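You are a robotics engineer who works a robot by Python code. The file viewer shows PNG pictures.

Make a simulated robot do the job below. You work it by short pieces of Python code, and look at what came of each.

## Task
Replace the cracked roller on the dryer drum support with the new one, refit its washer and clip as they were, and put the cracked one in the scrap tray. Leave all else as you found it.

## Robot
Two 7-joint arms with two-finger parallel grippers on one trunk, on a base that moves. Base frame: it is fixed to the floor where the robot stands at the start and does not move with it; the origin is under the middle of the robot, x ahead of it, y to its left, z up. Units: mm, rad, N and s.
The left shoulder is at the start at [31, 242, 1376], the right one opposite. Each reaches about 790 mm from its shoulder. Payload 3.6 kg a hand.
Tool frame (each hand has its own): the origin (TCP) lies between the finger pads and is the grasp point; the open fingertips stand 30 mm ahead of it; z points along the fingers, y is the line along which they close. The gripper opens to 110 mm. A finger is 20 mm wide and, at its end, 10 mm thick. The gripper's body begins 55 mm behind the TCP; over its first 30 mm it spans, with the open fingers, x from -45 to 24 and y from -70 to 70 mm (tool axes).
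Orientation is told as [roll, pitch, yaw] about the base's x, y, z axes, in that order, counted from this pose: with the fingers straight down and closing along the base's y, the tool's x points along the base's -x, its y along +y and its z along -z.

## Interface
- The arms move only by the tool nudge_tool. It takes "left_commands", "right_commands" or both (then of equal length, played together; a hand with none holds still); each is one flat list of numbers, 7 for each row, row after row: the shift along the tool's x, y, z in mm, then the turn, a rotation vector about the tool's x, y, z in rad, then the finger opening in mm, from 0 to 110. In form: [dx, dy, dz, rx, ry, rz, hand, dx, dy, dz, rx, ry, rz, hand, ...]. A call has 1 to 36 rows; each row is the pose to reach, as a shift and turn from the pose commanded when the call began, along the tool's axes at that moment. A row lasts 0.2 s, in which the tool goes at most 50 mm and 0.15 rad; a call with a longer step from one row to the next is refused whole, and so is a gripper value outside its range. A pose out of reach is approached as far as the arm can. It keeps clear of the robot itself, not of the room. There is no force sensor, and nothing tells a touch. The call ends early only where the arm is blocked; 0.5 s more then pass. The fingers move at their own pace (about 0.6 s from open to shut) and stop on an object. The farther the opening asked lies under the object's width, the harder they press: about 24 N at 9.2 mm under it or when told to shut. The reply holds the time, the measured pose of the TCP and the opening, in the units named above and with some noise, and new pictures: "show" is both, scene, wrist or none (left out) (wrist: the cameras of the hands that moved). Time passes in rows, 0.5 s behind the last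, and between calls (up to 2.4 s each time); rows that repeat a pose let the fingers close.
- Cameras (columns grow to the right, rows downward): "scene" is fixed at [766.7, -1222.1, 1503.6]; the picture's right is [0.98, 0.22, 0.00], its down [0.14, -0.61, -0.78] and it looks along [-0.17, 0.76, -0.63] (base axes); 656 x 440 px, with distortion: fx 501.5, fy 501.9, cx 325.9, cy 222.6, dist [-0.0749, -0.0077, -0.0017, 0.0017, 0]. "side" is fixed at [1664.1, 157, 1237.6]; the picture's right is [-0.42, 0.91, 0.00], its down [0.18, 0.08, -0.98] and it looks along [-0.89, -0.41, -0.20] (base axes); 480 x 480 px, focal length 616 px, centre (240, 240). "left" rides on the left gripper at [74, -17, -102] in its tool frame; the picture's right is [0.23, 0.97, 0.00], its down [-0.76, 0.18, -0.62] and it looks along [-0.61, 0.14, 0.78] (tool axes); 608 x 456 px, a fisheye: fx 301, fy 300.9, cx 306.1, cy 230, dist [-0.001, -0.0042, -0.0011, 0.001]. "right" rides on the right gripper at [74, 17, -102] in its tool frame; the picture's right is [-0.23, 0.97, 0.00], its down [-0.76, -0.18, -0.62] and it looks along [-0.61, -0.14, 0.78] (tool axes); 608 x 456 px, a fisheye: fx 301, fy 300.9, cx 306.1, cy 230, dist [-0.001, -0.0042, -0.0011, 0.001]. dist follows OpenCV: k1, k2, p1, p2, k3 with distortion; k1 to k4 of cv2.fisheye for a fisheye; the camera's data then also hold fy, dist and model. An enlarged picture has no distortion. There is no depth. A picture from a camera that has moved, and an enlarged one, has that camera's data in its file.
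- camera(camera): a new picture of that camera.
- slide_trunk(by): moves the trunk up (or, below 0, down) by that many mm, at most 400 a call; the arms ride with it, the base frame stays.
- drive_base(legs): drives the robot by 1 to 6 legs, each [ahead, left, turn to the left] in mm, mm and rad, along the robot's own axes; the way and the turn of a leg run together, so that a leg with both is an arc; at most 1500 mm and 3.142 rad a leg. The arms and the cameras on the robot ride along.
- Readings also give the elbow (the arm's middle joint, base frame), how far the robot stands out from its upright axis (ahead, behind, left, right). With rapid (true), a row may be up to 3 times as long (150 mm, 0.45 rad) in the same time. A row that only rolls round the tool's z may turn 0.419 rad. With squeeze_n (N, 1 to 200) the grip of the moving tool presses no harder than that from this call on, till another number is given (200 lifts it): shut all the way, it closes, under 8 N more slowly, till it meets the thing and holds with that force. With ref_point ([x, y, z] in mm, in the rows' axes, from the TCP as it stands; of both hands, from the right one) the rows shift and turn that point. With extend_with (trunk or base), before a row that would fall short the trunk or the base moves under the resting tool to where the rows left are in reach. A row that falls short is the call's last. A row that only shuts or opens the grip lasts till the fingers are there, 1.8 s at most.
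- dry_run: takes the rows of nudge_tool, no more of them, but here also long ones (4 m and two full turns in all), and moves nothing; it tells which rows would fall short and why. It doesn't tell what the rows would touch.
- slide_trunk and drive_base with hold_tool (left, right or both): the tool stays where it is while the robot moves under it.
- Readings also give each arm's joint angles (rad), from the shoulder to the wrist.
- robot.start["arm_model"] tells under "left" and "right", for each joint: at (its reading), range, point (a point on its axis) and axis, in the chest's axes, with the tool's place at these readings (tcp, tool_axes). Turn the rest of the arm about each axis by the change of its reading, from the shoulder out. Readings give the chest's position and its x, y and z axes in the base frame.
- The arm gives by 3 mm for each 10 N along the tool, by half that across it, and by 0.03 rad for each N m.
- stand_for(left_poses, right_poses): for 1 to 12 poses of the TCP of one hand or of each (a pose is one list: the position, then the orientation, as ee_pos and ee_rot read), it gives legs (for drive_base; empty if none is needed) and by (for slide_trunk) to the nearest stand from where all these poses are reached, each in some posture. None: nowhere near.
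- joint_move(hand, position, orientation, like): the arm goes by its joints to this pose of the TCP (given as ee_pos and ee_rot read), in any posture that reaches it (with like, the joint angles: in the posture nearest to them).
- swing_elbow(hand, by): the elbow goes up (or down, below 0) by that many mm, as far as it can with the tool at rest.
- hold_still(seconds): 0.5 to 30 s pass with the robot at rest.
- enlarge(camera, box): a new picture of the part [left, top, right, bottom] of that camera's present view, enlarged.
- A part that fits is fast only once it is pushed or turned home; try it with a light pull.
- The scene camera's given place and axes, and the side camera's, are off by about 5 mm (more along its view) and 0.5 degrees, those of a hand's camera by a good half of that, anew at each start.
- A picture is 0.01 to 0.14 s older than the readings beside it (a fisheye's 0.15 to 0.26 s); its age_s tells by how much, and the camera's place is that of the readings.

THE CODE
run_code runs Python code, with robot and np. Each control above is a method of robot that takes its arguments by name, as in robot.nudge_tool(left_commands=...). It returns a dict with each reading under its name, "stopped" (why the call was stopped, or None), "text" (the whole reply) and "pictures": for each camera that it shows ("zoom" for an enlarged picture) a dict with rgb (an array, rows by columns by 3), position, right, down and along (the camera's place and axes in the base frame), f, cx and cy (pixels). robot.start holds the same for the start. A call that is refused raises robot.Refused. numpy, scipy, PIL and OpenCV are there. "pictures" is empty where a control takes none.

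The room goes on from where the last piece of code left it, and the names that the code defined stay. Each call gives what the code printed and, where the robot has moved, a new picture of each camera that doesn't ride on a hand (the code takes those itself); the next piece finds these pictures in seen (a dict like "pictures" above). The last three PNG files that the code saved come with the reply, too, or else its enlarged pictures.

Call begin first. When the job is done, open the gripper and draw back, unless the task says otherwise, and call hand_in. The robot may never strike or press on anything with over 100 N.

Request:
begin()

```text
The code runs in /workdir/runs/start0.
time_s: 0.0
left_ee_pos: [412.2, -4.8, 1020.2]
left_ee_rot: [0.0, 0.0, 0.0]
left_grip_width: 110.0
left_joint angles: [0.524, -0.188, -0.613, 1.485, 1.248, -2.641, 1.784]
left_elbow: [197.2, 168.2, 1118.6]
right_ee_pos: [307.8, -362.1, 1126.1]
right_ee_rot: [0.002, -0.001, 0.0]
right_grip_width: 110.0
right_joint angles: [-0.504, 2.243, -0.016, 2.269, 1.908, -0.853, 1.056]
right_elbow: [157.2, -487.1, 1527.8]
trunk travel left (down, up): [-490.0, 273.0]
robot x, y, heading: [-0.2, 0.7, -0.002]
stands out: [464.0, 270.0, 304.0, 565.0]
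chest position: [12.8, 0.4, 1375.9]
chest axes: [[0.9995, 0.0, -0.0315], [0.0, 1.0, 0.0002], [0.0315, -0.0002, 0.9995]]
at 0 s; pictures: scene, side
```

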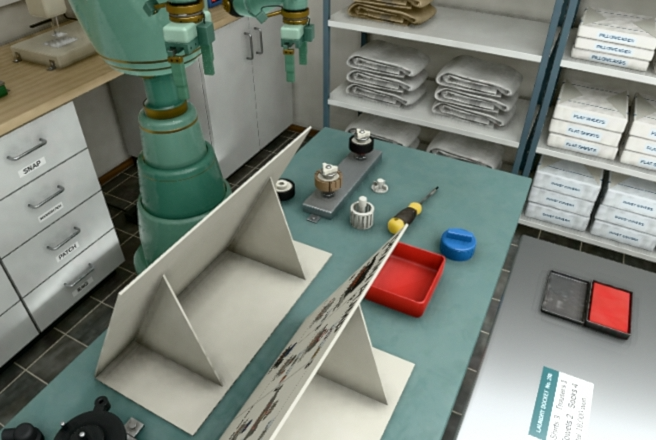

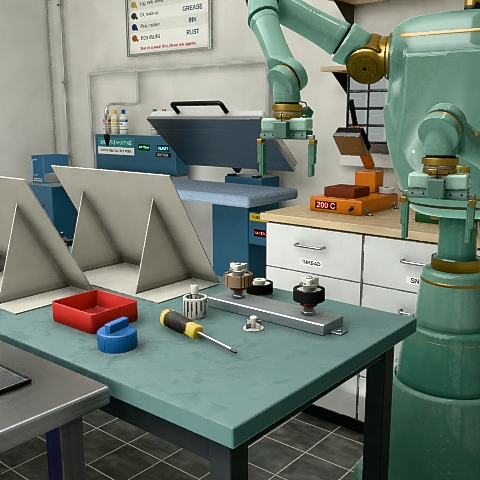

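```python
import numpy as np, cv2
from PIL import Image
print(robot.start.keys())
print(robot.start['arm_model'])
def save(p,name):
    Image.fromarray(p['rgb']).save(name)
r=robot.enlarge(camera='scene',box=[260,110,440,240]); save(r['pictures']['zoom'],'a.png')
print({k:v for k,v in r['pictures']['zoom'].items() if k!='rgb'})
r=robot.enlarge(camera='side',box=[170,240,360,360]); save(r['pictures']['zoom'],'b.png')
r=robot.camera(camera='left'); save(r['pictures']['left'],'c.png')
print({k:v for k,v in r['pictures']['left'].items() if k!='rgb'})
print(r['text'])
```

```text
dict_keys(['stopped', 'text', 'time_s', 'left_ee_pos', 'left_ee_rot', 'left_grip_width', 'left_joint angles', 'left_elbow', 'right_ee_pos', 'right_ee_rot', 'right_grip_width', 'right_joint angles', 'right_elbow', 'trunk travel left (down, up)', 'robot x, y, heading', 'stands out', 'chest position', 'chest axes', 'pictures', 'arm_model'])
{'left': {'at': [0.52412, -0.1878, -0.61209, 1.48615, 1.24826, -2.63999, 1.78285], 'range': [[-1.15192, 2.96706], [-0.40143, 2.56563], [-2.56563, 2.56563], [0.03491, 2.51327], [-2.86234, 2.86234], [-2.86234, 2.86234], [-3.00197, 3.00197]], 'point': [[19.5, 174.0, 0.2], [19.5, 242.0, 0.2], [65.6, 224.5, -79.4], [192.1, 167.2, -250.4], [268.7, 109.9, -236.8], [404.6, -3.3, -152.8], [406.4, -3.3, -207.8]], 'axis': [[0.0, -1.0, 0.0002], [0.8656, 0.0001, 0.5007], [-0.4919, 0.1869, 0.8503], [-0.5739, -0.8041, -0.1552], [-0.694, 0.5781, -0.4291], [-0.8617, 0.1822, 0.4735], [-0.0312, -0.0001, 0.9995]], 'slides': [False, False, False, False, False, False, False], 'tcp': [410.6, -3.3, -342.7], 'tool_axes': [[-0.9995, 0.0, -0.0312], [0.0, 1.0, 0.0001], [0.0312, 0.0001, -0.9995]]}, 'right': {'at': [-0.50405, 2.24257, -0.01623, 2.2691, 1.90712, -0.85312, 1.05645], 'range': [[-1.15192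, 2.96706], [-0.40143, 2.56563], [-2.56563, 2.56563], [0.03491, 2.51327], [-2.86234, 2.86234], [-2.86234, 2.86234], [-3.00197, 3.00197]], 'point': [[19.5, -173.4, 0.3], [19.5, -241.4, 0.3], [47.6, -314.7, 51.3], [138.6, -485.9, 156.0], [205.2, -457.9, 91.8], [297.8, -360.9, -50.9], [299.5, -360.9, -105.9]], 'axis': [[0.0, -1.0, 0.0002], [-0.8758, 0.0001, 0.4827], [0.3005, -0.7826, 0.5452], [0.392, 0.6225, 0.6774], [0.4728, 0.4954, -0.7288], [0.7696, -0.4254, -0.4762], [0.0315, 0.0001, -0.9995]], 'slides': [False, False, False, False, False, False, False], 'tcp': [303.8, -360.9, -240.9], 'tool_axes': [[-0.9995, -0.0007, -0.0315], [-0.0007, 1.0, 0.0001], [0.0315, 0.0001, -0.9995]]}}
{'position': array([  766.7, -1222.1,  1503.6]), 'right': array([0.9757, 0.2191, 0.    ]), 'down': array([ 0.1381, -0.6149, -0.7764]), 'along': array([-0.1701,  0.7575, -0.6303]), 'f': 1703.8, 'cx': 245.7, 'cy': 384.1, 'age_s': 0.098}
{'position': array([ 336.9,  -22. , 1122.5]), 'right': array([-2.290e-01,  9.734e-01,  2.000e-04]), 'down': array([0.7617, 0.179 , 0.6227]), 'along': array([ 0.6061,  0.1428, -0.7824]), 'f': 301.0, 'cx': 306.1, 'cy': 230.0, 'fy': 300.9, 'dist': array([-0.001 , -0.0042, -0.0011,  0.001 ]), 'model': 'fisheye', 'age_s': 0.213}
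taken
at 0 s; pictures: a.png, b.png, c.png
```

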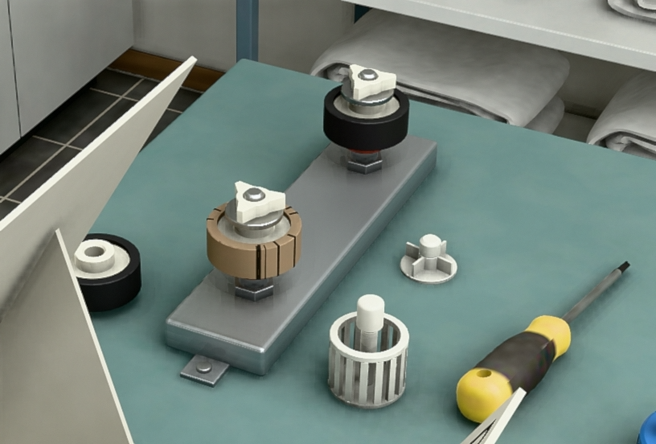

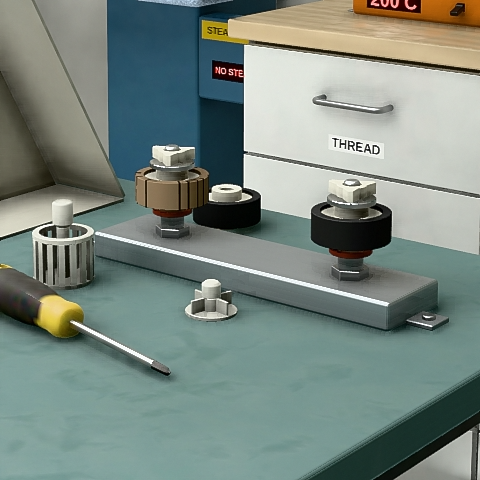

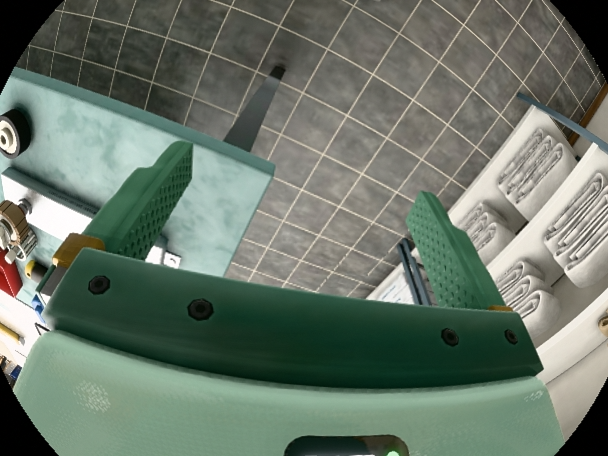

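```python
Z={}
def zoom(cam,box,name):
    r=robot.enlarge(camera=cam,box=box); p=r['pictures']['zoom']; save(p,name); Z[name]=p; return p
zoom('scene',[295,155,365,210],'a.png')
zoom('side',[205,250,285,320],'b.png')
zoom('side',[275,260,345,330],'c.png')
```

```text
at 0 s; pictures: a.png, b.png, c.png
```

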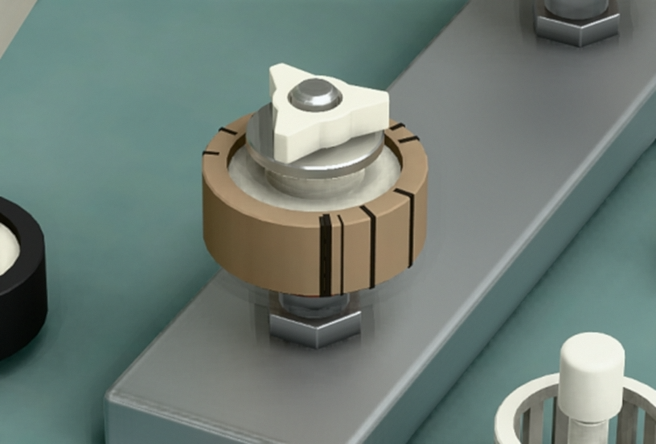

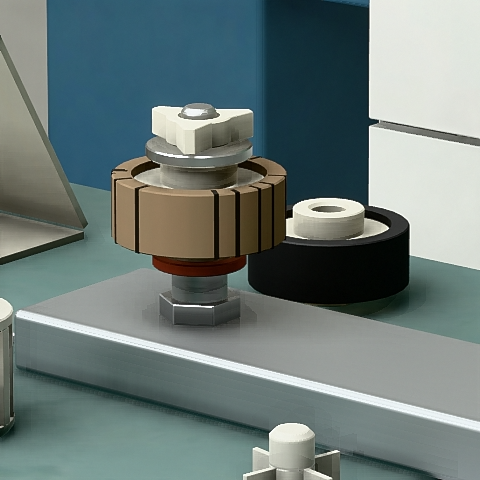

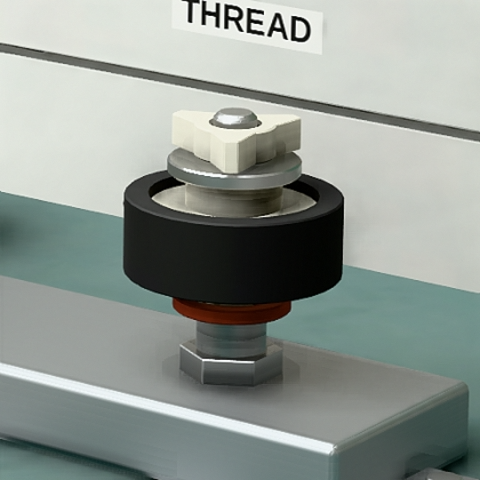

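```python
from scipy.spatial.transform import Rotation as Rot
def ray(p,u,v):
    fy=p.get('fy',p['f'])
    if 'dist' in p:
        K=np.array([[p['f'],0,p['cx']],[0,fy,p['cy']],[0,0,1.]])
        pt=np.array([[[u,v]]],float)
        if p.get('model')=='fisheye':
            x,y=cv2.fisheye.undistortPoints(pt,K,np.array(p['dist'],float))[0,0]
        else:
            x,y=cv2.undistortPoints(pt,K,np.array(p['dist'],float))[0,0]
    else:
        x=(u-p['cx'])/p['f']; y=(v-p['cy'])/fy
    d=np.array(p['along'])+x*np.array(p['right'])+y*np.array(p['down'])
    return np.array(p['position'],float), d/np.linalg.norm(d)
def proj(p,X):
    X=np.atleast_2d(np.array(X,float))-p['position']
    c=np.stack([X@p['right'],X@p['down'],X@p['along']],1)
    fy=p.get('fy',p['f'])
    K=np.array([[p['f'],0,p['cx']],[0,fy,p['cy']],[0,0,1.]])
    if 'dist' in p:
        if p.get('model')=='fisheye':
            o=cv2.fisheye.projectPoints(c[:,None,:],np.zeros(3),np.zeros(3),K,np.array(p['dist'],float))[0][:,0]
        else:
            o=cv2.projectPoints(c,np.zeros(3),np.zeros(3),K,np.array(p['dist'],float))[0][:,0]
    else:
        o=np.stack([p['cx']+p['f']*c[:,0]/c[:,2],p['cy']+fy*c[:,1]/c[:,2]],1)
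    return o
def tri(rays):
    A=np.zeros((3,3));b=np.zeros(3)
    for o,d in rays:
        M=np.eye(3)-np.outer(d,d);A+=M;b+=M@o
    X=np.linalg.solve(A,b)
    return X,[round(float(np.linalg.norm(np.cross(X-o,d))),2) for o,d in rays]
def onz(p,u,v,z):
    o,d=ray(p,u,v); return o+d*(z-o[2])/d[2]
np.set_printoptions(precision=2,suppress=True,linewidth=160)
print('shaft top',tri([ray(Z['a.png'],315,91),ray(Z['b.png'],199,108)]))
S=robot.start['pictures']
print(S.keys())
sc,sd=S['scene'],S['side']
print('shaft2',tri([ray(sc,362,132.5),ray(Z['c.png'],235,115)]))
print('table corner',tri([ray(sc,324,127),ray(sd,416,318)]))
print('table corner2',tri([ray(sc,531,178),ray(sd,234,432)]))
print('new roller',tri([ray(sc,282,183),ray(Z['b.png'],328,207)]))
print('impeller',tri([ray(sc,380,180),ray(sd,253,317)]))
print('blue',tri([ray(sc,458,233),ray(sd,117,322)]))
for n,(u,v) in dict(a=(397,243),b=(446,258),c=(423,305),d=(368,287)).items(): print(n,onz(sc,u,v,800))
```

```text
shaft top (array([ 575.81, -355.36,  939.85]), [4.66, 4.66])
dict_keys(['scene', 'right', 'left', 'side'])
shaft2 (array([ 619.37, -191.71,  938.53]), [6.58, 6.58])
table corner (array([488.95, -16.06, 844.61]), [5.92, 5.92])
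table corner2 (array([1025.53, -151.39,  842.95]), [4.39, 4.39])
new roller (array([ 470.97, -352.73,  880.01]), [4.58, 4.58])
impeller (array([ 678.  , -277.78,  868.92]), [4.57, 4.57])
blue (array([ 850.79, -454.09,  888.95]), [4.09, 4.09])
a [ 739.06 -410.48  800.  ]
b [ 842.9  -435.17  800.  ]
c [ 806.05 -574.04  800.  ]
d [ 698.94 -550.59  800.  ]
at 0 s; pictures: none, as the robot has not moved
```

```python
print('board1 top corner',tri([ray(sc,310,127),ray(sd,170,176)]))
print('board2 top corner',tri([ray(sc,408,224),ray(sd,24,178)]))
print('board1 far top corner',tri([ray(sc,119,294),ray(sd,52,166)]))
print('board1 foot',tri([ray(sc,331,254),ray(sd,157,303)]))
print('board1 foot2',onz(sd,220,284,844))
for n,(u,v) in dict(a=(397,243),b=(446,258),c=(423,305),d=(368,287)).items(): print(n,onz(sc,u,v,880))
r=robot.camera(camera='right'); save(r['pictures']['right'],'a.png')
zoom('scene',[330,200,490,330],'b.png');
zoom('side',[0,150,240,390],'c.png');
```

```text
board1 top corner (array([ 578.53, -507.02, 1109.6 ]), [3.02, 3.02])
board2 top corner (array([ 758.5 , -728.23, 1112.85]), [3.66, 3.66])
board1 far top corner (array([ 467.69, -914.41, 1108.94]), [1.5, 1.5])
board1 foot (array([ 618.28, -522.09,  847.96]), [2.91, 2.91])
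board1 foot2 [ 411.52 -476.66  844.  ]
a [ 742.2  -502.76  880.  ]
b [ 834.24 -524.64  880.  ]
c [ 801.57 -647.73  880.  ]
d [ 706.65 -626.94  880.  ]
at 0 s; pictures: a.png, b.png, c.png
```

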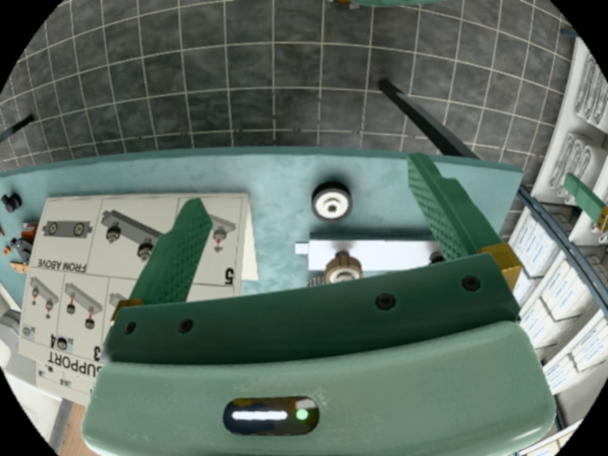

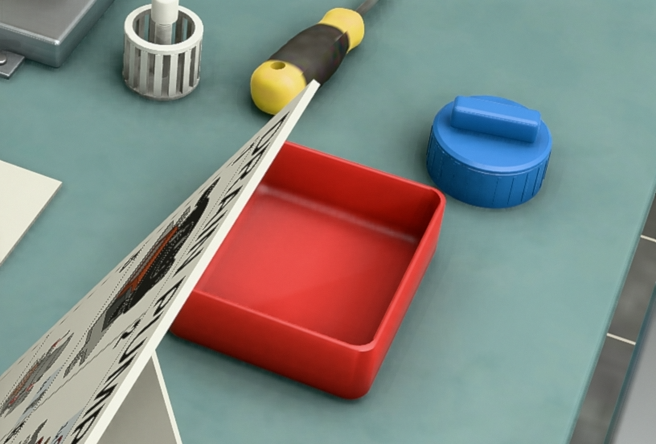

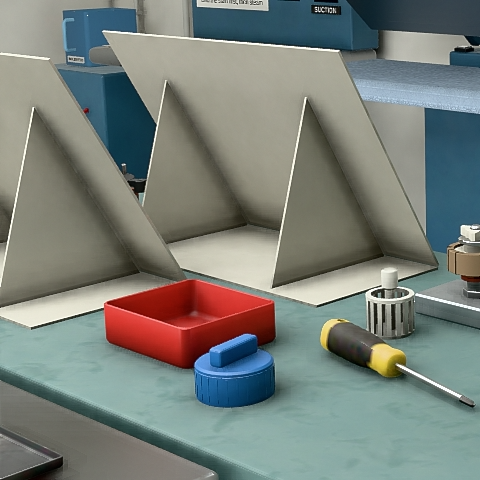

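```python
R0=np.diag([-1.,1,-1])
def Rm(rpy): return Rot.from_euler('xyz',rpy).as_matrix()@R0
def rpy_of(R): return Rot.from_matrix(R@R0).as_euler('xyz')
ST={'r':robot.start}
GR={'left':110,'right':110}
def upd(r):
    if 'right_ee_pos' in r: ST['r']=r
    return r
def pose(h):
    r=ST['r']; return np.array(r[h+'_ee_pos'],float),Rm(r[h+'_ee_rot'])
# commanded pose tracked by me
CMD={h:pose(h) for h in ('left','right')}
def resync(h): CMD[h]=pose(h)
def rows_to(h,wps,step=30,rstep=0.12,hold=0):
    p0,Ra=CMD[h]; rows=[]; pp,RR=p0,Ra
    for (p,R,g) in wps:
        p=np.array(p,float)
        rv=Rot.from_matrix(RR.T@R).as_rotvec()
        n=max(1,int(np.ceil(max(np.linalg.norm(p-pp)/step,np.linalg.norm(rv)/rstep)-1e-6)))
        for i in range(1,n+1):
            q=pp+(p-pp)*i/n; Q=RR@Rot.from_rotvec(rv*i/n).as_matrix()
            rows.append(list(Ra.T@(q-p0))+list(Rot.from_matrix(Ra.T@Q).as_rotvec())+[g])
        pp,RR=p,R
    for i in range(hold): rows.append(rows[-1])
    return rows
def go(h,p=None,R=None,g=None,step=30,rstep=0.12,hold=0,dry=False,quiet=False,**kw):
    if p is None: p=CMD[h][0]
    if R is None: R=CMD[h][1]
    R=np.array(R,float)
    if R.shape==(3,): R=Rm(R)
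    if g is None: g=GR[h]
    p=np.array(p,float)
    rows=rows_to(h,[(p,R,g)],step,rstep,hold)
    flat=[float(x) for r in rows for x in r]
    if dry:
        r=robot.dry_run(**{h+'_commands':flat}); print(r['text']); return r
    assert len(rows)<=36,len(rows)
    r=upd(robot.nudge_tool(**{h+'_commands':flat},show='none',**kw))
    GR[h]=g; CMD[h]=(p,R)
    mp,mR=pose(h)
    if r['stopped']: print('STOPPED',r['stopped']); print(r['text'])
    if not quiet: print(h,'pos',mp,'err',mp-p,'rot',np.round(r[h+'_ee_rot'],3).tolist(),'grip',r[h+'_grip_width'],'t',r['time_s'])
    return r
def cam(c,name):
    r=robot.camera(camera=c); p=r['pictures'][c]; save(p,name); Z[name]=p; return p
go('right',[300,-600,1130],[0,-0.5,-0.25],dry=True)
```

```text
every row is in reach
at 0 s; pictures: scene, side
```

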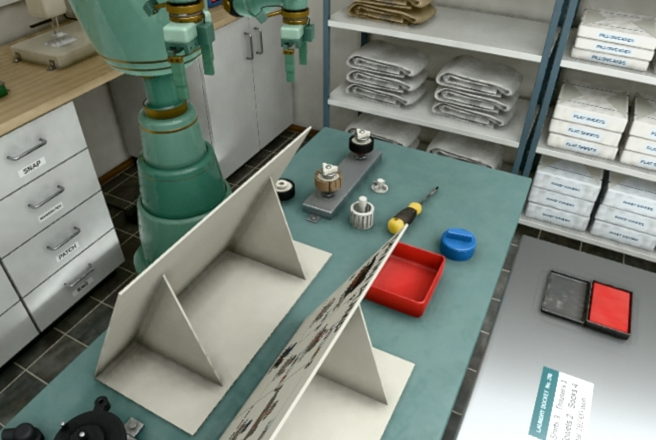

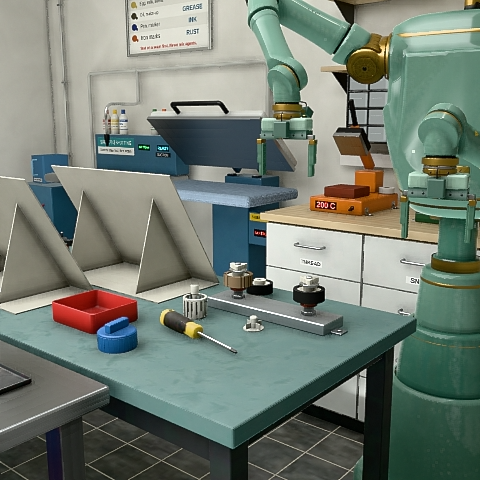

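```python
go('right',[310,-620,1130],[0,-0.6,-0.25])
p=cam('right','a.png')
Image.fromarray(p['rgb'][::-1,::-1]).resize((1216,912),Image.LANCZOS).save('a.png')
```

```text
right pos [ 309.4 -620.6 1128.7] err [-0.6 -0.6 -1.3] rot [-0.01, -0.598, -0.247] grip 110.0 t 2.5
at 2 s; pictures: scene, side, a.png
```

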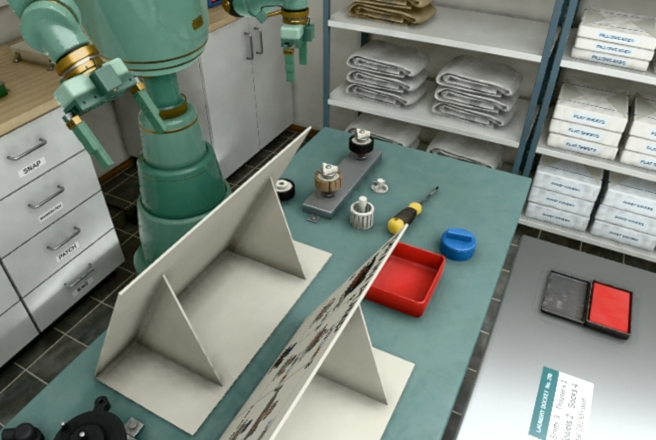

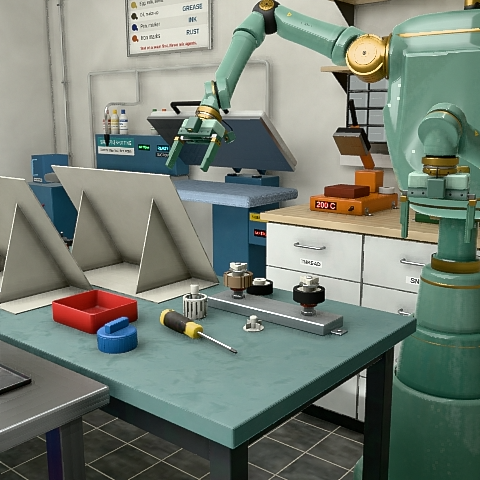

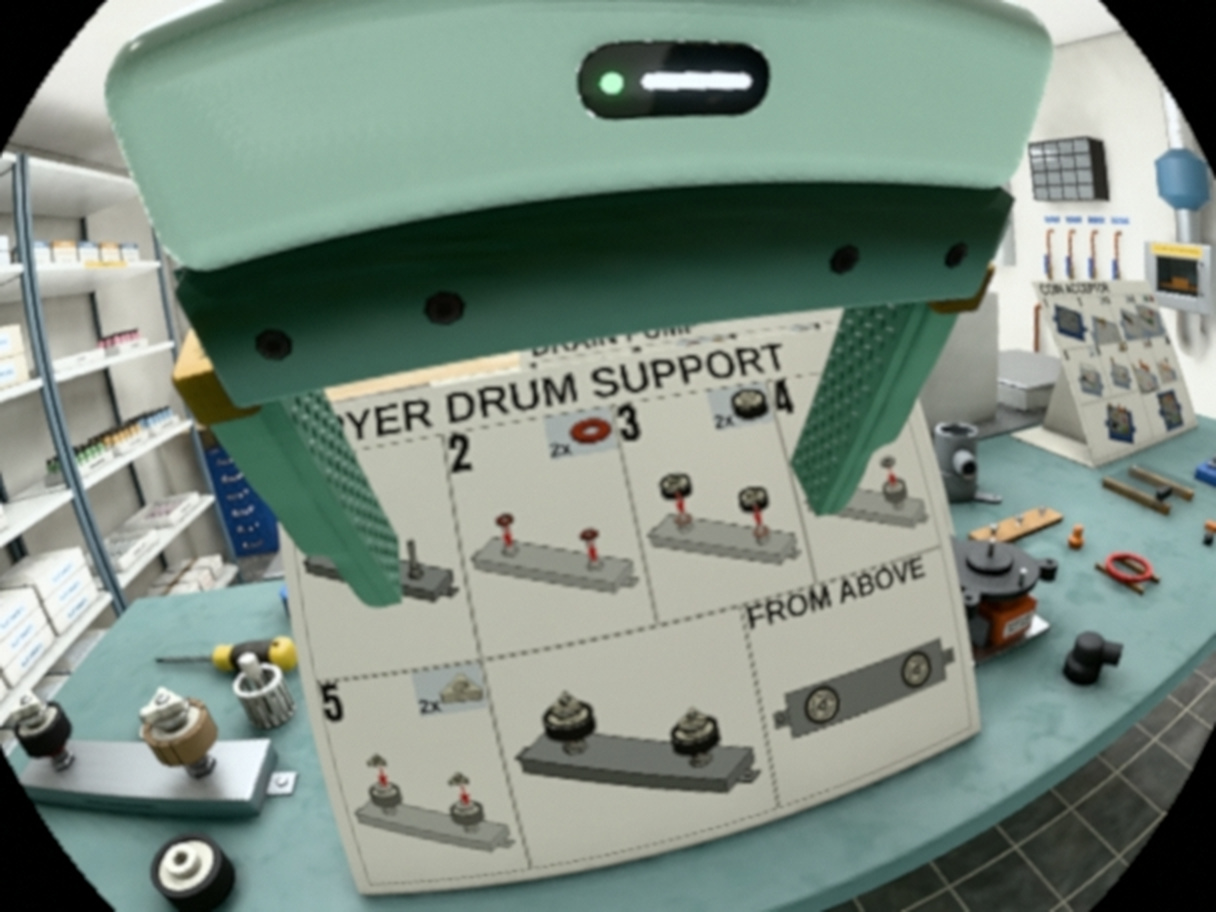

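```python
def zoomf(c,box,name):
    p=zoom(c,box,name); Image.fromarray(p['rgb'][::-1,::-1]).save(name); return p
zoomf('right',[330,10,460,130],'a.png')
zoomf('right',[215,30,365,140],'b.png')
zoomf('right',[130,150,310,280],'c.png')
```

```text
at 2 s; pictures: a.png, b.png, c.png
```

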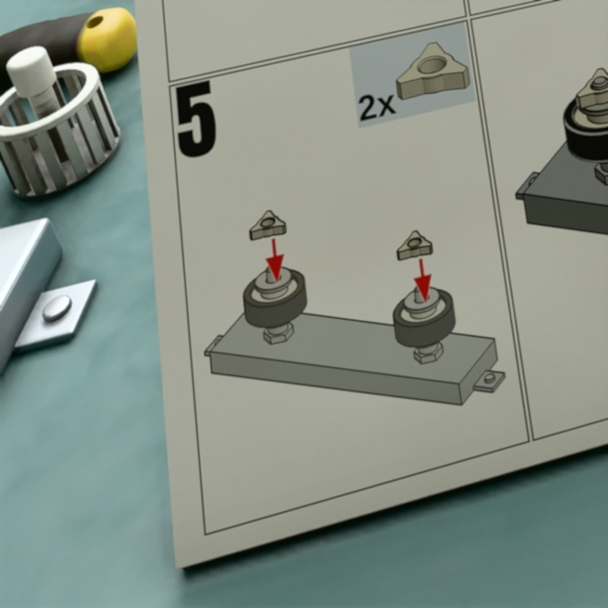

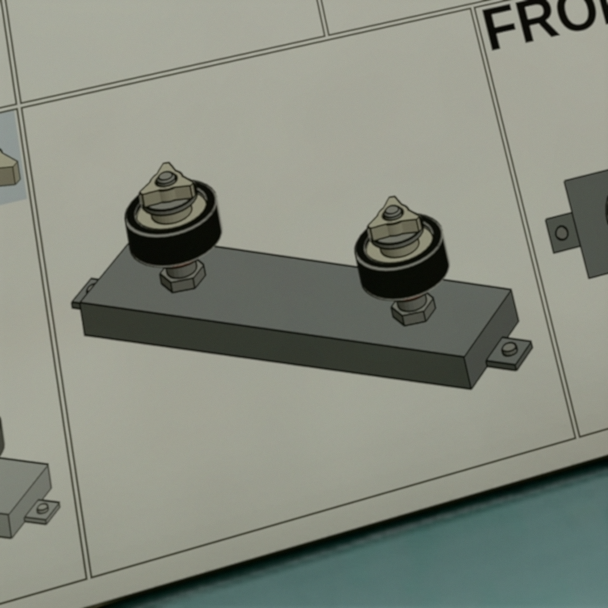

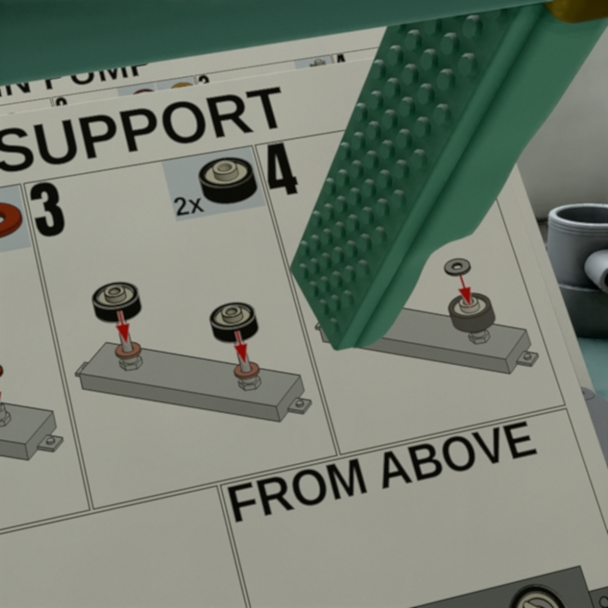

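```python
go('right',[330,-360,1130],[0,0,-0.25])
go('right',[540,-340,1040],[0,0,-0.25])
print(ST['r']['text'])
p=cam('right','a.png')
uv=proj(p,[576,-355,925])[0]; print(uv)
def zoomat(c,X,half,name):
    p=robot.camera(camera=c)['pictures'][c] if c in('left','right') else S[c]
    u,v=proj(p,X)[0]
    H,W=p['rgb'].shape[:2]
    u=min(max(u,half),W-half); v=min(max(v,half),H-half)
    return zoom(c,[int(round(u-half)),int(round(v-half)),int(round(u+half)),int(round(v+half))],name)
zoomat('right',[576,-355,925],55,'b.png');
```

```text
right pos [ 333.8 -358.1 1130.3] err [3.8 1.9 0.3] rot [-0.002, -0.003, -0.248] grip 110.0 t 5.3
right pos [ 492.  -343.3 1063.3] err [-48.   -3.3  23.3] rot [-0.001, 0.002, -0.249] grip 110.0 t 7.1
time_s: 7.1
left_ee_pos: [411.7, -5.2, 1020.6]
left_ee_rot: [0.001, 0.0, 0.0]
left_grip_width: 110.0
left_joint angles: [0.525, -0.185, -0.614, 1.484, 1.246, -2.632, 1.778]
left_elbow: [195.9, 168.4, 1122.0]
right_ee_pos: [492.0, -343.3, 1063.3]
right_ee_rot: [-0.001, 0.002, -0.249]
right_grip_width: 110.0
right_joint angles: [-1.168, 2.555, 0.429, 1.447, 2.414, -0.897, 0.892]
right_elbow: [287.4, -402.9, 1448.0]
right hand out of reach, approached as far as the arm can: row 7 (row 7: joint 1, 2 at its end (1 is at the shoulder); short by 26.0 mm and 0.0 rad)
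right joints allow a turn about the tool's z of: [2.094, -3.84]
trunk travel left (down, up): [-490.0, 273.0]
robot x, y, heading: [-0.3, 0.7, -0.002]
stands out: [551.0, 270.0, 303.0, 479.0]
chest position: [10.0, -0.8, 1376.9]
chest axes: [[0.9995, 0.0, -0.0306], [0.0001, 1.0, 0.0007], [0.0306, -0.0007, 0.9995]]
[334.96 198.81]
at 7 s; pictures: scene, side, a.png, b.png
```

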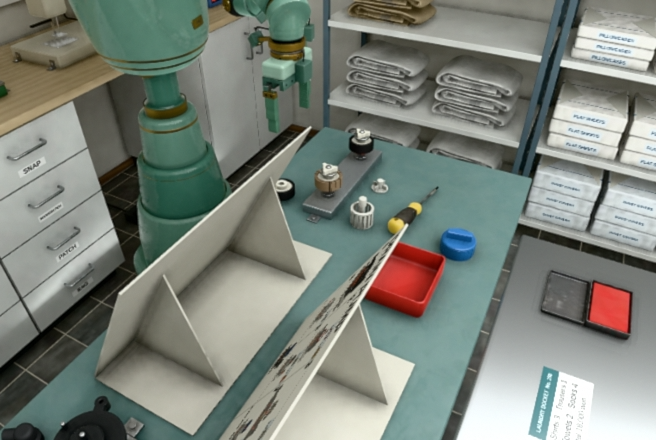

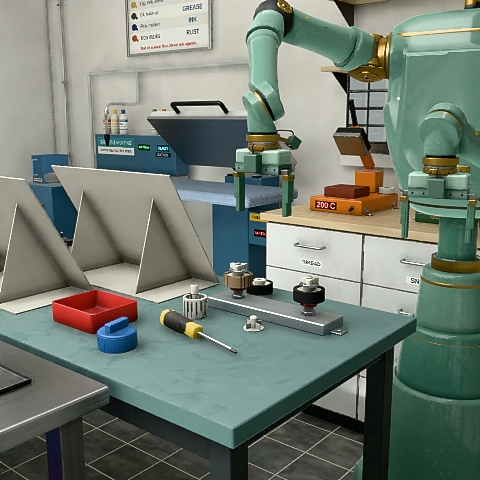

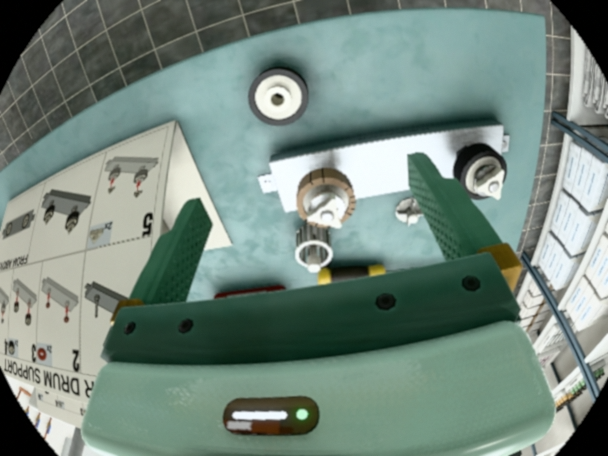

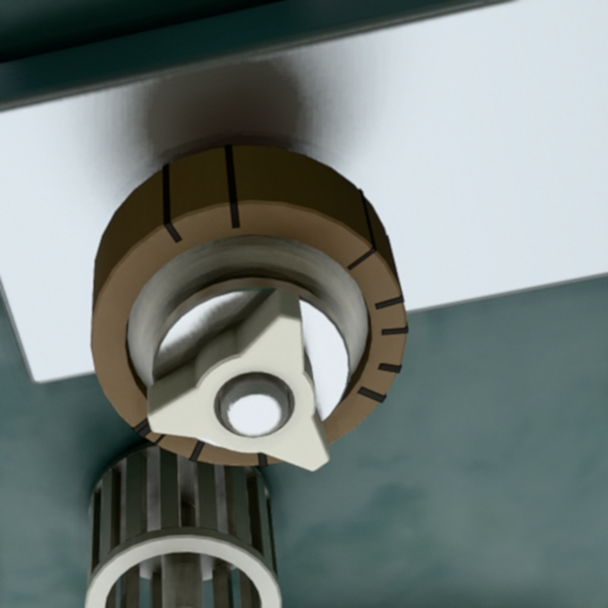

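```python
from scipy.optimize import least_squares
AM=robot.start['arm_model']
def chest(r=None):
    r=r or ST['r']; return np.array(r['chest position'],float),np.array(r['chest axes'],float).T
def fk(h,q,ch=None,pts=False):
    m=AM[h]; c,C=ch or chest()
    R=np.eye(3);t=np.zeros(3);P=[]
    for i in range(7):
        a=np.array(m['axis'][i]);a=a/np.linalg.norm(a);p=np.array(m['point'][i])
        P.append(c+C@(R@p+t))
        Ri=Rot.from_rotvec(a*(q[i]-m['at'][i])).as_matrix()
        t=R@(p-Ri@p)+t;R=R@Ri
    T=c+C@(R@np.array(m['tcp'])+t);TR=C@R@np.array(m['tool_axes']).T
    return (T,TR,np.array(P)) if pts else (T,TR)
q=ST['r']['right_joint angles']
T,TR,P=fk('right',q,pts=True);print(T,rpy_of(TR));print(P)
def ik(h,p,R,q0,ch=None,w=0.02):
    rg=np.array(AM[h]['range']);q0=np.clip(q0,rg[:,0]+1e-3,rg[:,1]-1e-3)
    def f(q):
        T,TR=fk(h,q,ch)
        return np.r_[(T-p)/10,Rot.from_matrix(TR.T@R).as_rotvec()*30,w*(q-q0)]
    s=least_squares(f,q0,bounds=(rg[:,0],rg[:,1]),max_nfev=60)
    return s.x,np.linalg.norm(s.fun[:6])
def margin(h,q):
    rg=np.array(AM[h]['range']);return np.minimum(q-rg[:,0],rg[:,1]-q)
rng=np.random.default_rng(0)
c,C=chest()
for dz in (0,-100,-200):
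    ch=(c+[0,0,dz],C);out=[]
    for k in range(25):
        rg=np.array(AM['right']['range']);q0=rng.uniform(rg[:,0],rg[:,1])
        qq,e=ik('right',np.array([576,-355,950.]),Rm([0,0,-0.25]),q0,ch)
        if e<0.05: out.append((margin('right',qq).min(),qq,fk('right',qq,ch,True)[2][3]))
    out.sort(key=lambda x:-x[0]);print(dz)
    for o in out[:6]:print('  ',round(o[0],2),o[1],o[2])
r=robot.stand_for(right_poses=[[576,-355,950,0,0,-0.25],[576,-355,1040,0,0,-0.25],[471,-353,880,0,0,-0.25]]);print(r['text'])
r=robot.stand_for(right_poses=[[576,-355,950,0,0,-0.25],[576,-355,1040,0,0,-0.25],[471,-353,880,0,0,-0.25],[770,-575,890,0,0,-0.25]]);print(r['text'])
```

```text
[ 490.78 -342.64 1062.84] [-0.    0.   -0.25]
[[  29.48 -174.2  1376.48]
 [  29.47 -242.2  1376.44]
 [ 102.05 -294.08 1404.77]
 [ 287.37 -404.87 1448.67]
 [ 366.57 -396.69 1393.88]
 [ 491.32 -342.69 1252.93]
 [ 491.13 -342.66 1197.9 ]]
0
-100
   0.78 [ 1.07  0.48 -0.75  0.81  1.5  -1.96  1.01] [ 287.   -367.88 1149.6 ]
   0.78 [ 1.01  0.4  -0.49  0.81  1.32 -2.06  0.99] [ 286.63 -351.36 1134.46]
   0.5 [ 1.54  0.55 -2.07  0.81  2.3  -1.37  0.84] [ 308.01 -382.54 1245.91]
   0.36 [ 1.05 -0.04  0.66  0.81  1.87  2.08  2.25] [ 307.17 -247.97 1131.34]
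   0.28 [ 1.59 -0.12  2.2   0.81  0.75  1.32  2.43] [ 341.81 -229.05 1254.49]
   0.23 [ 1.49 -0.17  1.91  0.81  0.98  1.46  2.34] [ 338.45 -216.63 1230.78]
-200
   0.68 [ 1.59  0.66 -1.7   0.96  2.18 -1.75  1.09] [ 293.62 -410.72 1170.65]
   0.52 [ 1.17  0.52 -0.67  0.96  1.72 -2.34  1.28] [ 293.91 -380.2  1080.35]
   0.49 [ 1.16  0.5  -0.62  0.96  1.69 -2.37  1.29] [ 294.48 -376.15 1076.25]
   0.33 [ 1.14 -0.03  0.54  0.96  1.6   2.53  1.93] [ 319.87 -247.45 1058.75]
   0.32 [ 1.17 -0.08  0.66  0.96  0.28 -2.46  0.69] [ 322.91 -235.32 1066.64]
   0.26 [ 1.07  0.33 -0.2   0.96  1.44 -2.6   1.29] [ 301.06 -336.29 1051.57]
legs: [[75.0, 0.0, 0.0]]
by: -100.0
legs: [[225.0, -300.0, 0.0], [0.0, 0.0, 0.262]]
by: -100.0
at 7 s; pictures: scene, side
```

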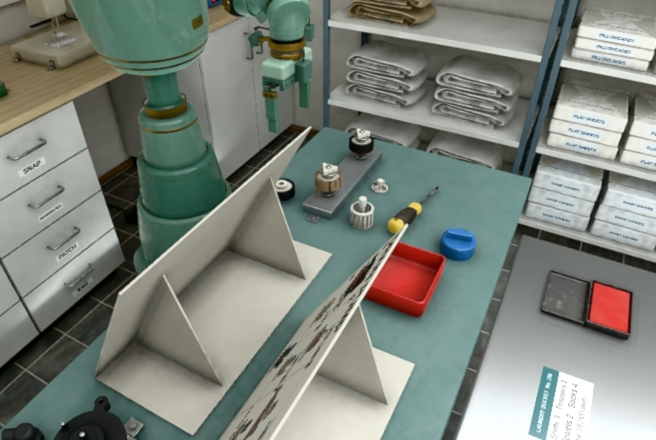

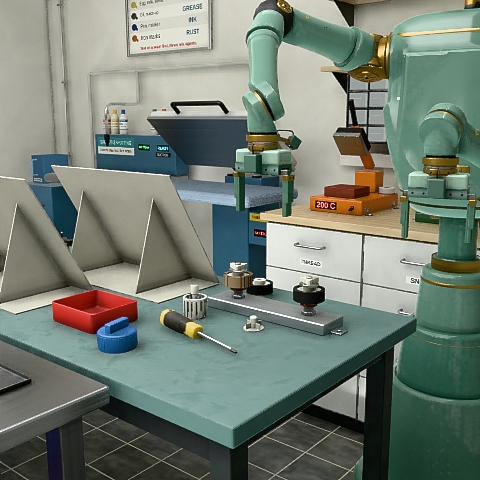

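```python
resync('right')
go('right',[300,-360,1150],[0,0,-0.25])
resync('left')
go('left',[330,200,1150],[0,0,0])
print(ST['r']['text'])
c,C=chest()
for dx,dz in ((100,-100),(120,-120),(100,-150)):
  ch=(c+[dx,0,dz],C);print(dx,dz)
  for tp in ([576,-355,950.],[576,-355,1050.],[471,-353,880.],[500,-250,875.]):
    qq,e=ik('right',np.array(tp),Rm([0,0,-0.25]),np.array([1.0,0.8,-1.0,1.4,1.6,-1.8,1.0]),ch)
    print('  ',round(e,3),round(margin('right',qq).min(),2),qq,fk('right',qq,ch,True)[2][3])
```

```text
right pos [ 297.9 -361.  1149.6] err [-2.1 -1.  -0.4] rot [-0.001, 0.002, -0.249] grip 110.0 t 9.7
left pos [ 327.6  201.  1151.8] err [-2.4  1.   1.8] rot [-0.003, -0.006, 0.002] grip 110.0 t 12.0
time_s: 12.0
left_ee_pos: [327.6, 201.0, 1151.8]
left_ee_rot: [-0.003, -0.006, 0.002]
left_grip_width: 110.0
left_joint angles: [0.986, 0.846, -0.998, 2.295, 2.234, -2.409, 2.21]
left_elbow: [224.1, 456.7, 1260.6]
right_ee_pos: [297.7, -360.5, 1149.7]
right_ee_rot: [-0.001, 0.002, -0.249]
right_grip_width: 110.0
right_joint angles: [-0.372, 2.206, -0.054, 2.318, 1.974, -0.949, 1.302]
right_elbow: [129.2, -493.2, 1534.0]
left joints allow a turn about the tool's z of: [5.411, -0.873]
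trunk travel left (down, up): [-490.0, 273.0]
robot x, y, heading: [-0.2, 0.7, -0.002]
stands out: [386.0, 270.0, 533.0, 572.0]
chest position: [11.9, 0.5, 1376.6]
chest axes: [[0.9995, -0.0001, -0.0313], [0.0001, 1.0, -0.0001], [0.0313, 0.0001, 0.9995]]
100 -100
   0.0 1.0 [ 0.96  0.9  -1.05  1.5   1.79 -1.86  1.35] [ 311.19 -470.01 1160.6 ]
   0.0 0.78 [ 1.21  0.97 -1.13  1.6   2.06 -2.08  1.52] [ 318.44 -484.24 1213.04]
   0.0 0.68 [ 0.68  1.1  -1.08  1.83  1.57 -1.58  1.4 ] [ 240.97 -507.58 1153.5 ]
   0.0 0.74 [ 0.76  0.82 -1.14  1.77  1.54 -1.77  1.66] [ 296.06 -450.15 1111.07]
120 -120
   0.0 0.89 [ 0.98  0.98 -1.07  1.63  1.84 -1.89  1.42] [ 318.17 -485.75 1154.12]
   0.0 0.73 [ 1.26  1.04 -1.16  1.7   2.14 -2.1   1.58] [ 325.75 -496.54 1206.77]
   0.0 0.57 [ 0.69  1.18 -1.1   1.95  1.59 -1.58  1.46] [ 248.95 -519.73 1151.7 ]
   0.0 0.62 [ 0.78  0.88 -1.16  1.9   1.58 -1.8   1.74] [ 309.31 -464.3  1103.48]
100 -150
   0.0 0.87 [ 1.06  0.94 -1.05  1.56  1.92 -1.99  1.44] [ 313.98 -477.71 1132.56]
   0.0 0.65 [ 1.37  0.99 -1.2   1.61  2.21 -2.18  1.59] [ 322.72 -486.82 1192.72]
   0.0 0.58 [ 0.78  1.17 -1.09  1.93  1.7  -1.68  1.48] [ 240.41 -517.92 1128.41]
   0.0 0.64 [ 0.88  0.87 -1.17  1.88  1.69 -1.86  1.76] [ 305.22 -462.7  1089.21]
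at 12 s; pictures: scene, side
```

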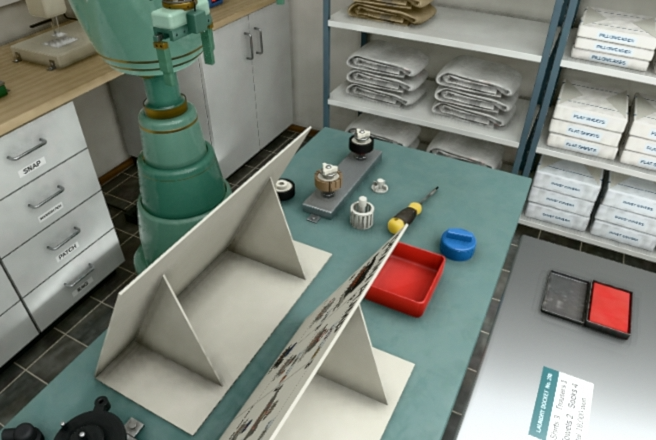

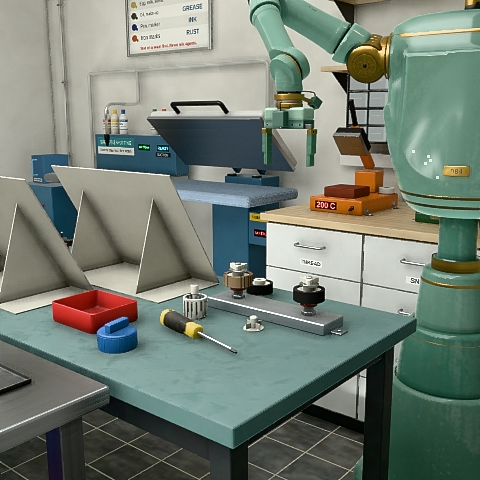

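```python
r=upd(robot.swing_elbow(hand='right',by=-300));print(r['text'])
```

```text
time_s: 13.7
left_ee_pos: [328.8, 201.0, 1150.8]
left_ee_rot: [-0.003, -0.003, 0.0]
left_grip_width: 110.0
left_joint angles: [1.004, 0.846, -0.997, 2.299, 2.269, -2.428, 2.232]
left_elbow: [227.0, 460.4, 1257.4]
right_ee_pos: [298.4, -360.9, 1149.7]
right_ee_rot: [-0.001, 0.002, -0.249]
right_grip_width: 110.0
right_joint angles: [-0.78, 1.676, 0.658, 2.323, 2.028, -1.688, 1.587]
right_elbow: [81.8, -549.4, 1388.9]
right hand out of reach, approached as far as the arm can: row 1
trunk travel left (down, up): [-490.0, 273.0]
robot x, y, heading: [-0.2, 0.7, -0.002]
stands out: [387.0, 270.0, 533.0, 620.0]
chest position: [12.3, -0.1, 1370.7]
chest axes: [[0.9994, -0.0001, -0.0339], [0.0001, 1.0, 0.0001], [0.0339, -0.0001, 0.9994]]
at 14 s; pictures: scene, side
```

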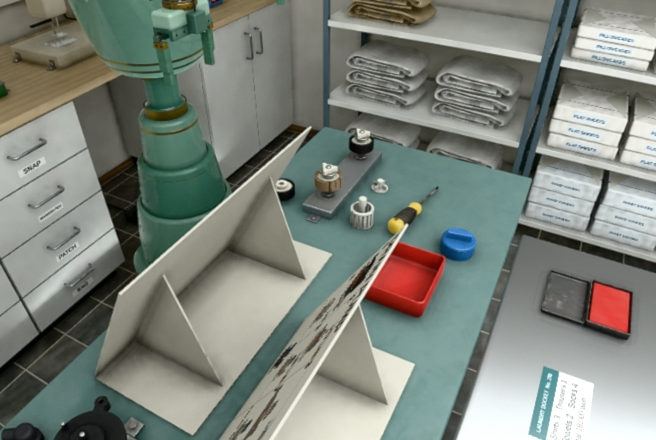

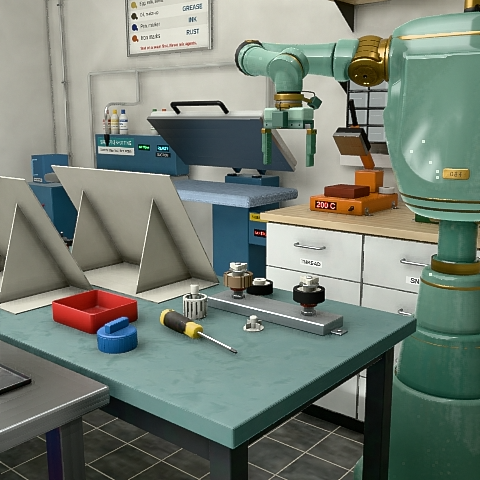

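```python
tp=np.array([370,-330,1130.])
qq,e=ik('right',tp,Rm([0,0,-0.25]),np.array([0.9,1.0,-1.1,2.0,2.0,-2.0,1.6]));print(qq,e,fk('right',qq,None,True)[2][3])
r=upd(robot.joint_move(hand='right',position=tp.tolist(),orientation=[0,0,-0.25],like=qq.tolist()));print(r['text'])
resync('right')
```

```text
[ 1.    1.19 -1.03  2.09  2.04 -2.02  1.75] 5.817326367513497e-06 [ 154.25 -522.23 1303.95]
time_s: 17.1
left_ee_pos: [328.3, 200.9, 1150.5]
left_ee_rot: [-0.003, -0.003, -0.001]
left_grip_width: 110.0
left_joint angles: [0.993, 0.846, -0.997, 2.297, 2.253, -2.423, 2.222]
left_elbow: [224.6, 457.8, 1255.7]
right_ee_pos: [368.7, -329.9, 1129.6]
right_ee_rot: [-0.001, 0.003, -0.251]
right_grip_width: 110.0
right_joint angles: [0.988, 1.192, -1.028, 2.084, 2.039, -2.019, 1.749]
right_elbow: [154.0, -520.4, 1303.5]
trunk travel left (down, up): [-484.0, 279.0]
robot x, y, heading: [-0.2, 0.7, -0.002]
stands out: [423.0, 270.0, 532.0, 595.0]
chest position: [13.1, -0.7, 1373.4]
chest axes: [[0.9995, 0.0, -0.0326], [0.0, 1.0, 0.0001], [0.0326, -0.0001, 0.9995]]
at 17 s; pictures: scene, side
```

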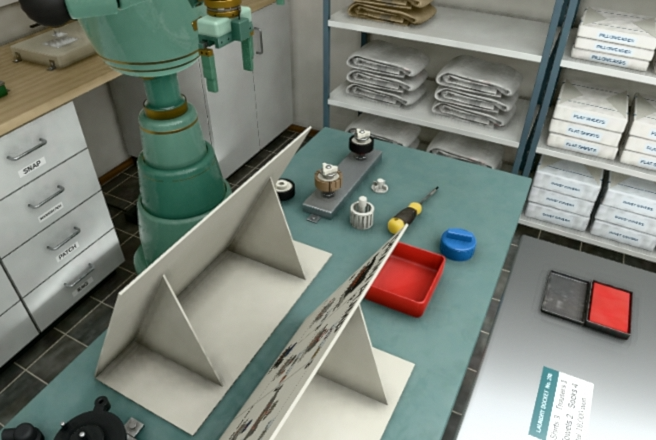

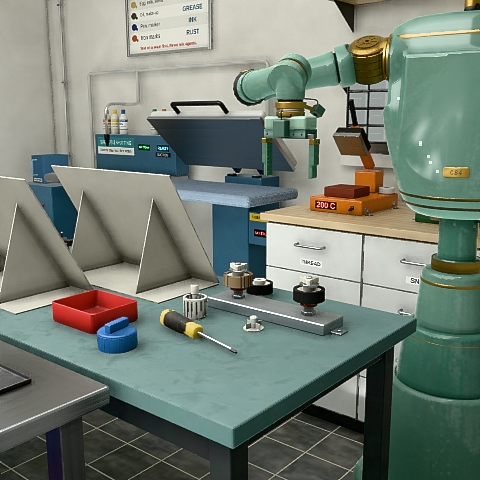

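```python
r=upd(robot.slide_trunk(by=-90));print(r['stopped'])
r=upd(robot.drive_base(legs=[[100,0,0]]));print(r['text'])
resync('right');resync('left')
```

```text
None
time_s: 20.6
left_ee_pos: [428.4, 201.1, 1059.6]
left_ee_rot: [0.0, -0.005, -0.001]
left_grip_width: 110.0
left_joint angles: [1.567, 0.958, -1.587, 2.356, 2.073, -1.873, 1.998]
left_elbow: [349.8, 478.8, 1259.7]
right_ee_pos: [468.5, -332.3, 1040.6]
right_ee_rot: [0.002, 0.002, -0.254]
right_grip_width: 110.0
right_joint angles: [1.155, 1.257, -1.171, 2.15, 2.042, -1.941, 1.744]
right_elbow: [257.2, -530.0, 1231.2]
trunk travel left (down, up): [-392.0, 371.0]
robot x, y, heading: [96.1, -0.2, 0.001]
stands out: [423.0, 291.0, 542.0, 601.0]
chest position: [127.3, -1.1, 1278.7]
chest axes: [[0.997, -0.0031, -0.0772], [0.0031, 1.0, 0.0001], [0.0772, -0.0003, 0.997]]
at 21 s; pictures: scene, side
```

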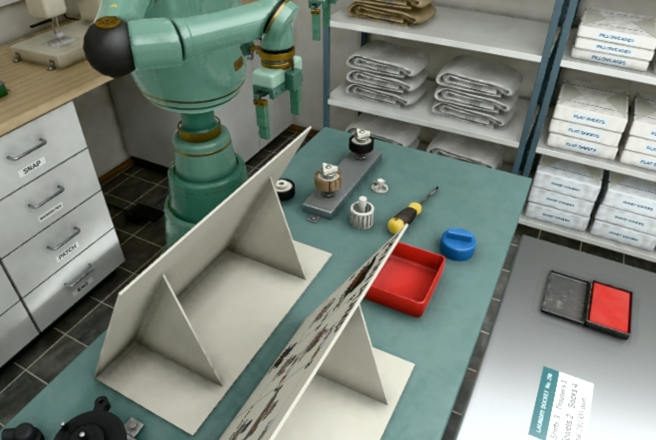

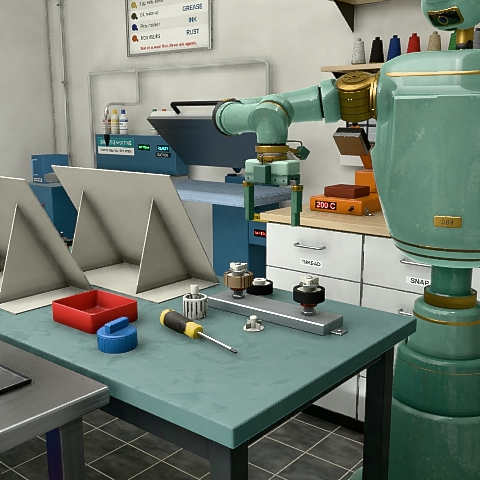

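```python
V={}
def view(h,X,half,key,name=None):
    # enlarged hand camera view round world point X, with the tool pose stored
    r=robot.camera(camera=h); p=r['pictures'][h]
    u,v=proj(p,X)[0]; H,W=p['rgb'].shape[:2]
    u=min(max(u,half),W-half); v=min(max(v,half),H-half)
    r=robot.enlarge(camera=h,box=[int(round(u-half)),int(round(v-half)),int(round(u-half))+2*half,int(round(v-half))+2*half])
    z=r['pictures']['zoom']; z['tool']=pose(h); z['full']=p; z['hand']=h
    V[key]=z
    if name: save(z,name)
    return z
A=np.array([576,-355,925.])
go('right',[560,-345,1010],[0,0,-0.25],hold=2)
z=view('right',A,65,'s1','a.png')
print({k:v for k,v in z.items() if k not in('rgb','full')})
go('right',[590,-365,1005],[0,0,-1.0],hold=2)
view('right',A,65,'s2','b.png')
go('right',[575,-350,1005],[0,0,-1.75],hold=2)
view('right',A,65,'s3','c.png')
print(ST['r']['text'])
```

```text
right pos [ 559.  -344.6 1011.1] err [-1.   0.4  1.1] rot [0.002, 0.004, -0.254] grip 110.0 t 22.2
{'position': array([ 492.2, -310.8, 1113.4]), 'right': array([ 0.46,  0.89, -0.  ]), 'down': array([ 0.69, -0.36,  0.62]), 'along': array([ 0.55, -0.29, -0.78]), 'f': 1301.1, 'cx': 304.4, 'cy': 589.8, 'age_s': 0.171, 'tool': (array([ 559. , -344.6, 1011.1]), array([[-0.97,  0.25, -0.  ],
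       [ 0.25,  0.97,  0.  ],
       [ 0.  ,  0.  , -1.  ]])), 'hand': 'right'}
right pos [ 588.8 -365.3 1004.3] err [-1.2 -0.3 -0.7] rot [-0.006, 0.001, -1.003] grip 110.0 t 24.0
right pos [ 573.7 -350.  1005.7] err [-1.3  0.   0.7] rot [0.003, 0.001, -1.755] grip 110.0 t 25.9
time_s: 25.9
left_ee_pos: [430.7, 199.9, 1059.3]
left_ee_rot: [0.0, -0.003, -0.001]
left_grip_width: 110.0
left_joint angles: [1.566, 0.958, -1.587, 2.356, 2.073, -1.873, 1.998]
left_elbow: [349.8, 478.8, 1259.7]
right_ee_pos: [573.7, -350.0, 1005.7]
right_ee_rot: [0.003, 0.001, -1.755]
right_grip_width: 110.0
right_joint angles: [1.276, 1.019, -1.319, 1.663, 1.953, -1.84, 2.957]
right_elbow: [325.6, -493.6, 1213.8]
right joints allow a turn about the tool's z of: [0.0, -6.283]
trunk travel left (down, up): [-392.0, 371.0]
robot x, y, heading: [95.9, -0.2, 0.001]
stands out: [547.0, 292.0, 542.0, 563.0]
chest position: [128.3, -0.5, 1279.0]
chest axes: [[0.9969, -0.0031, -0.078], [0.0031, 1.0, 0.0], [0.078, -0.0003, 0.997]]
at 26 s; pictures: scene, side, a.png, b.png, c.png
```

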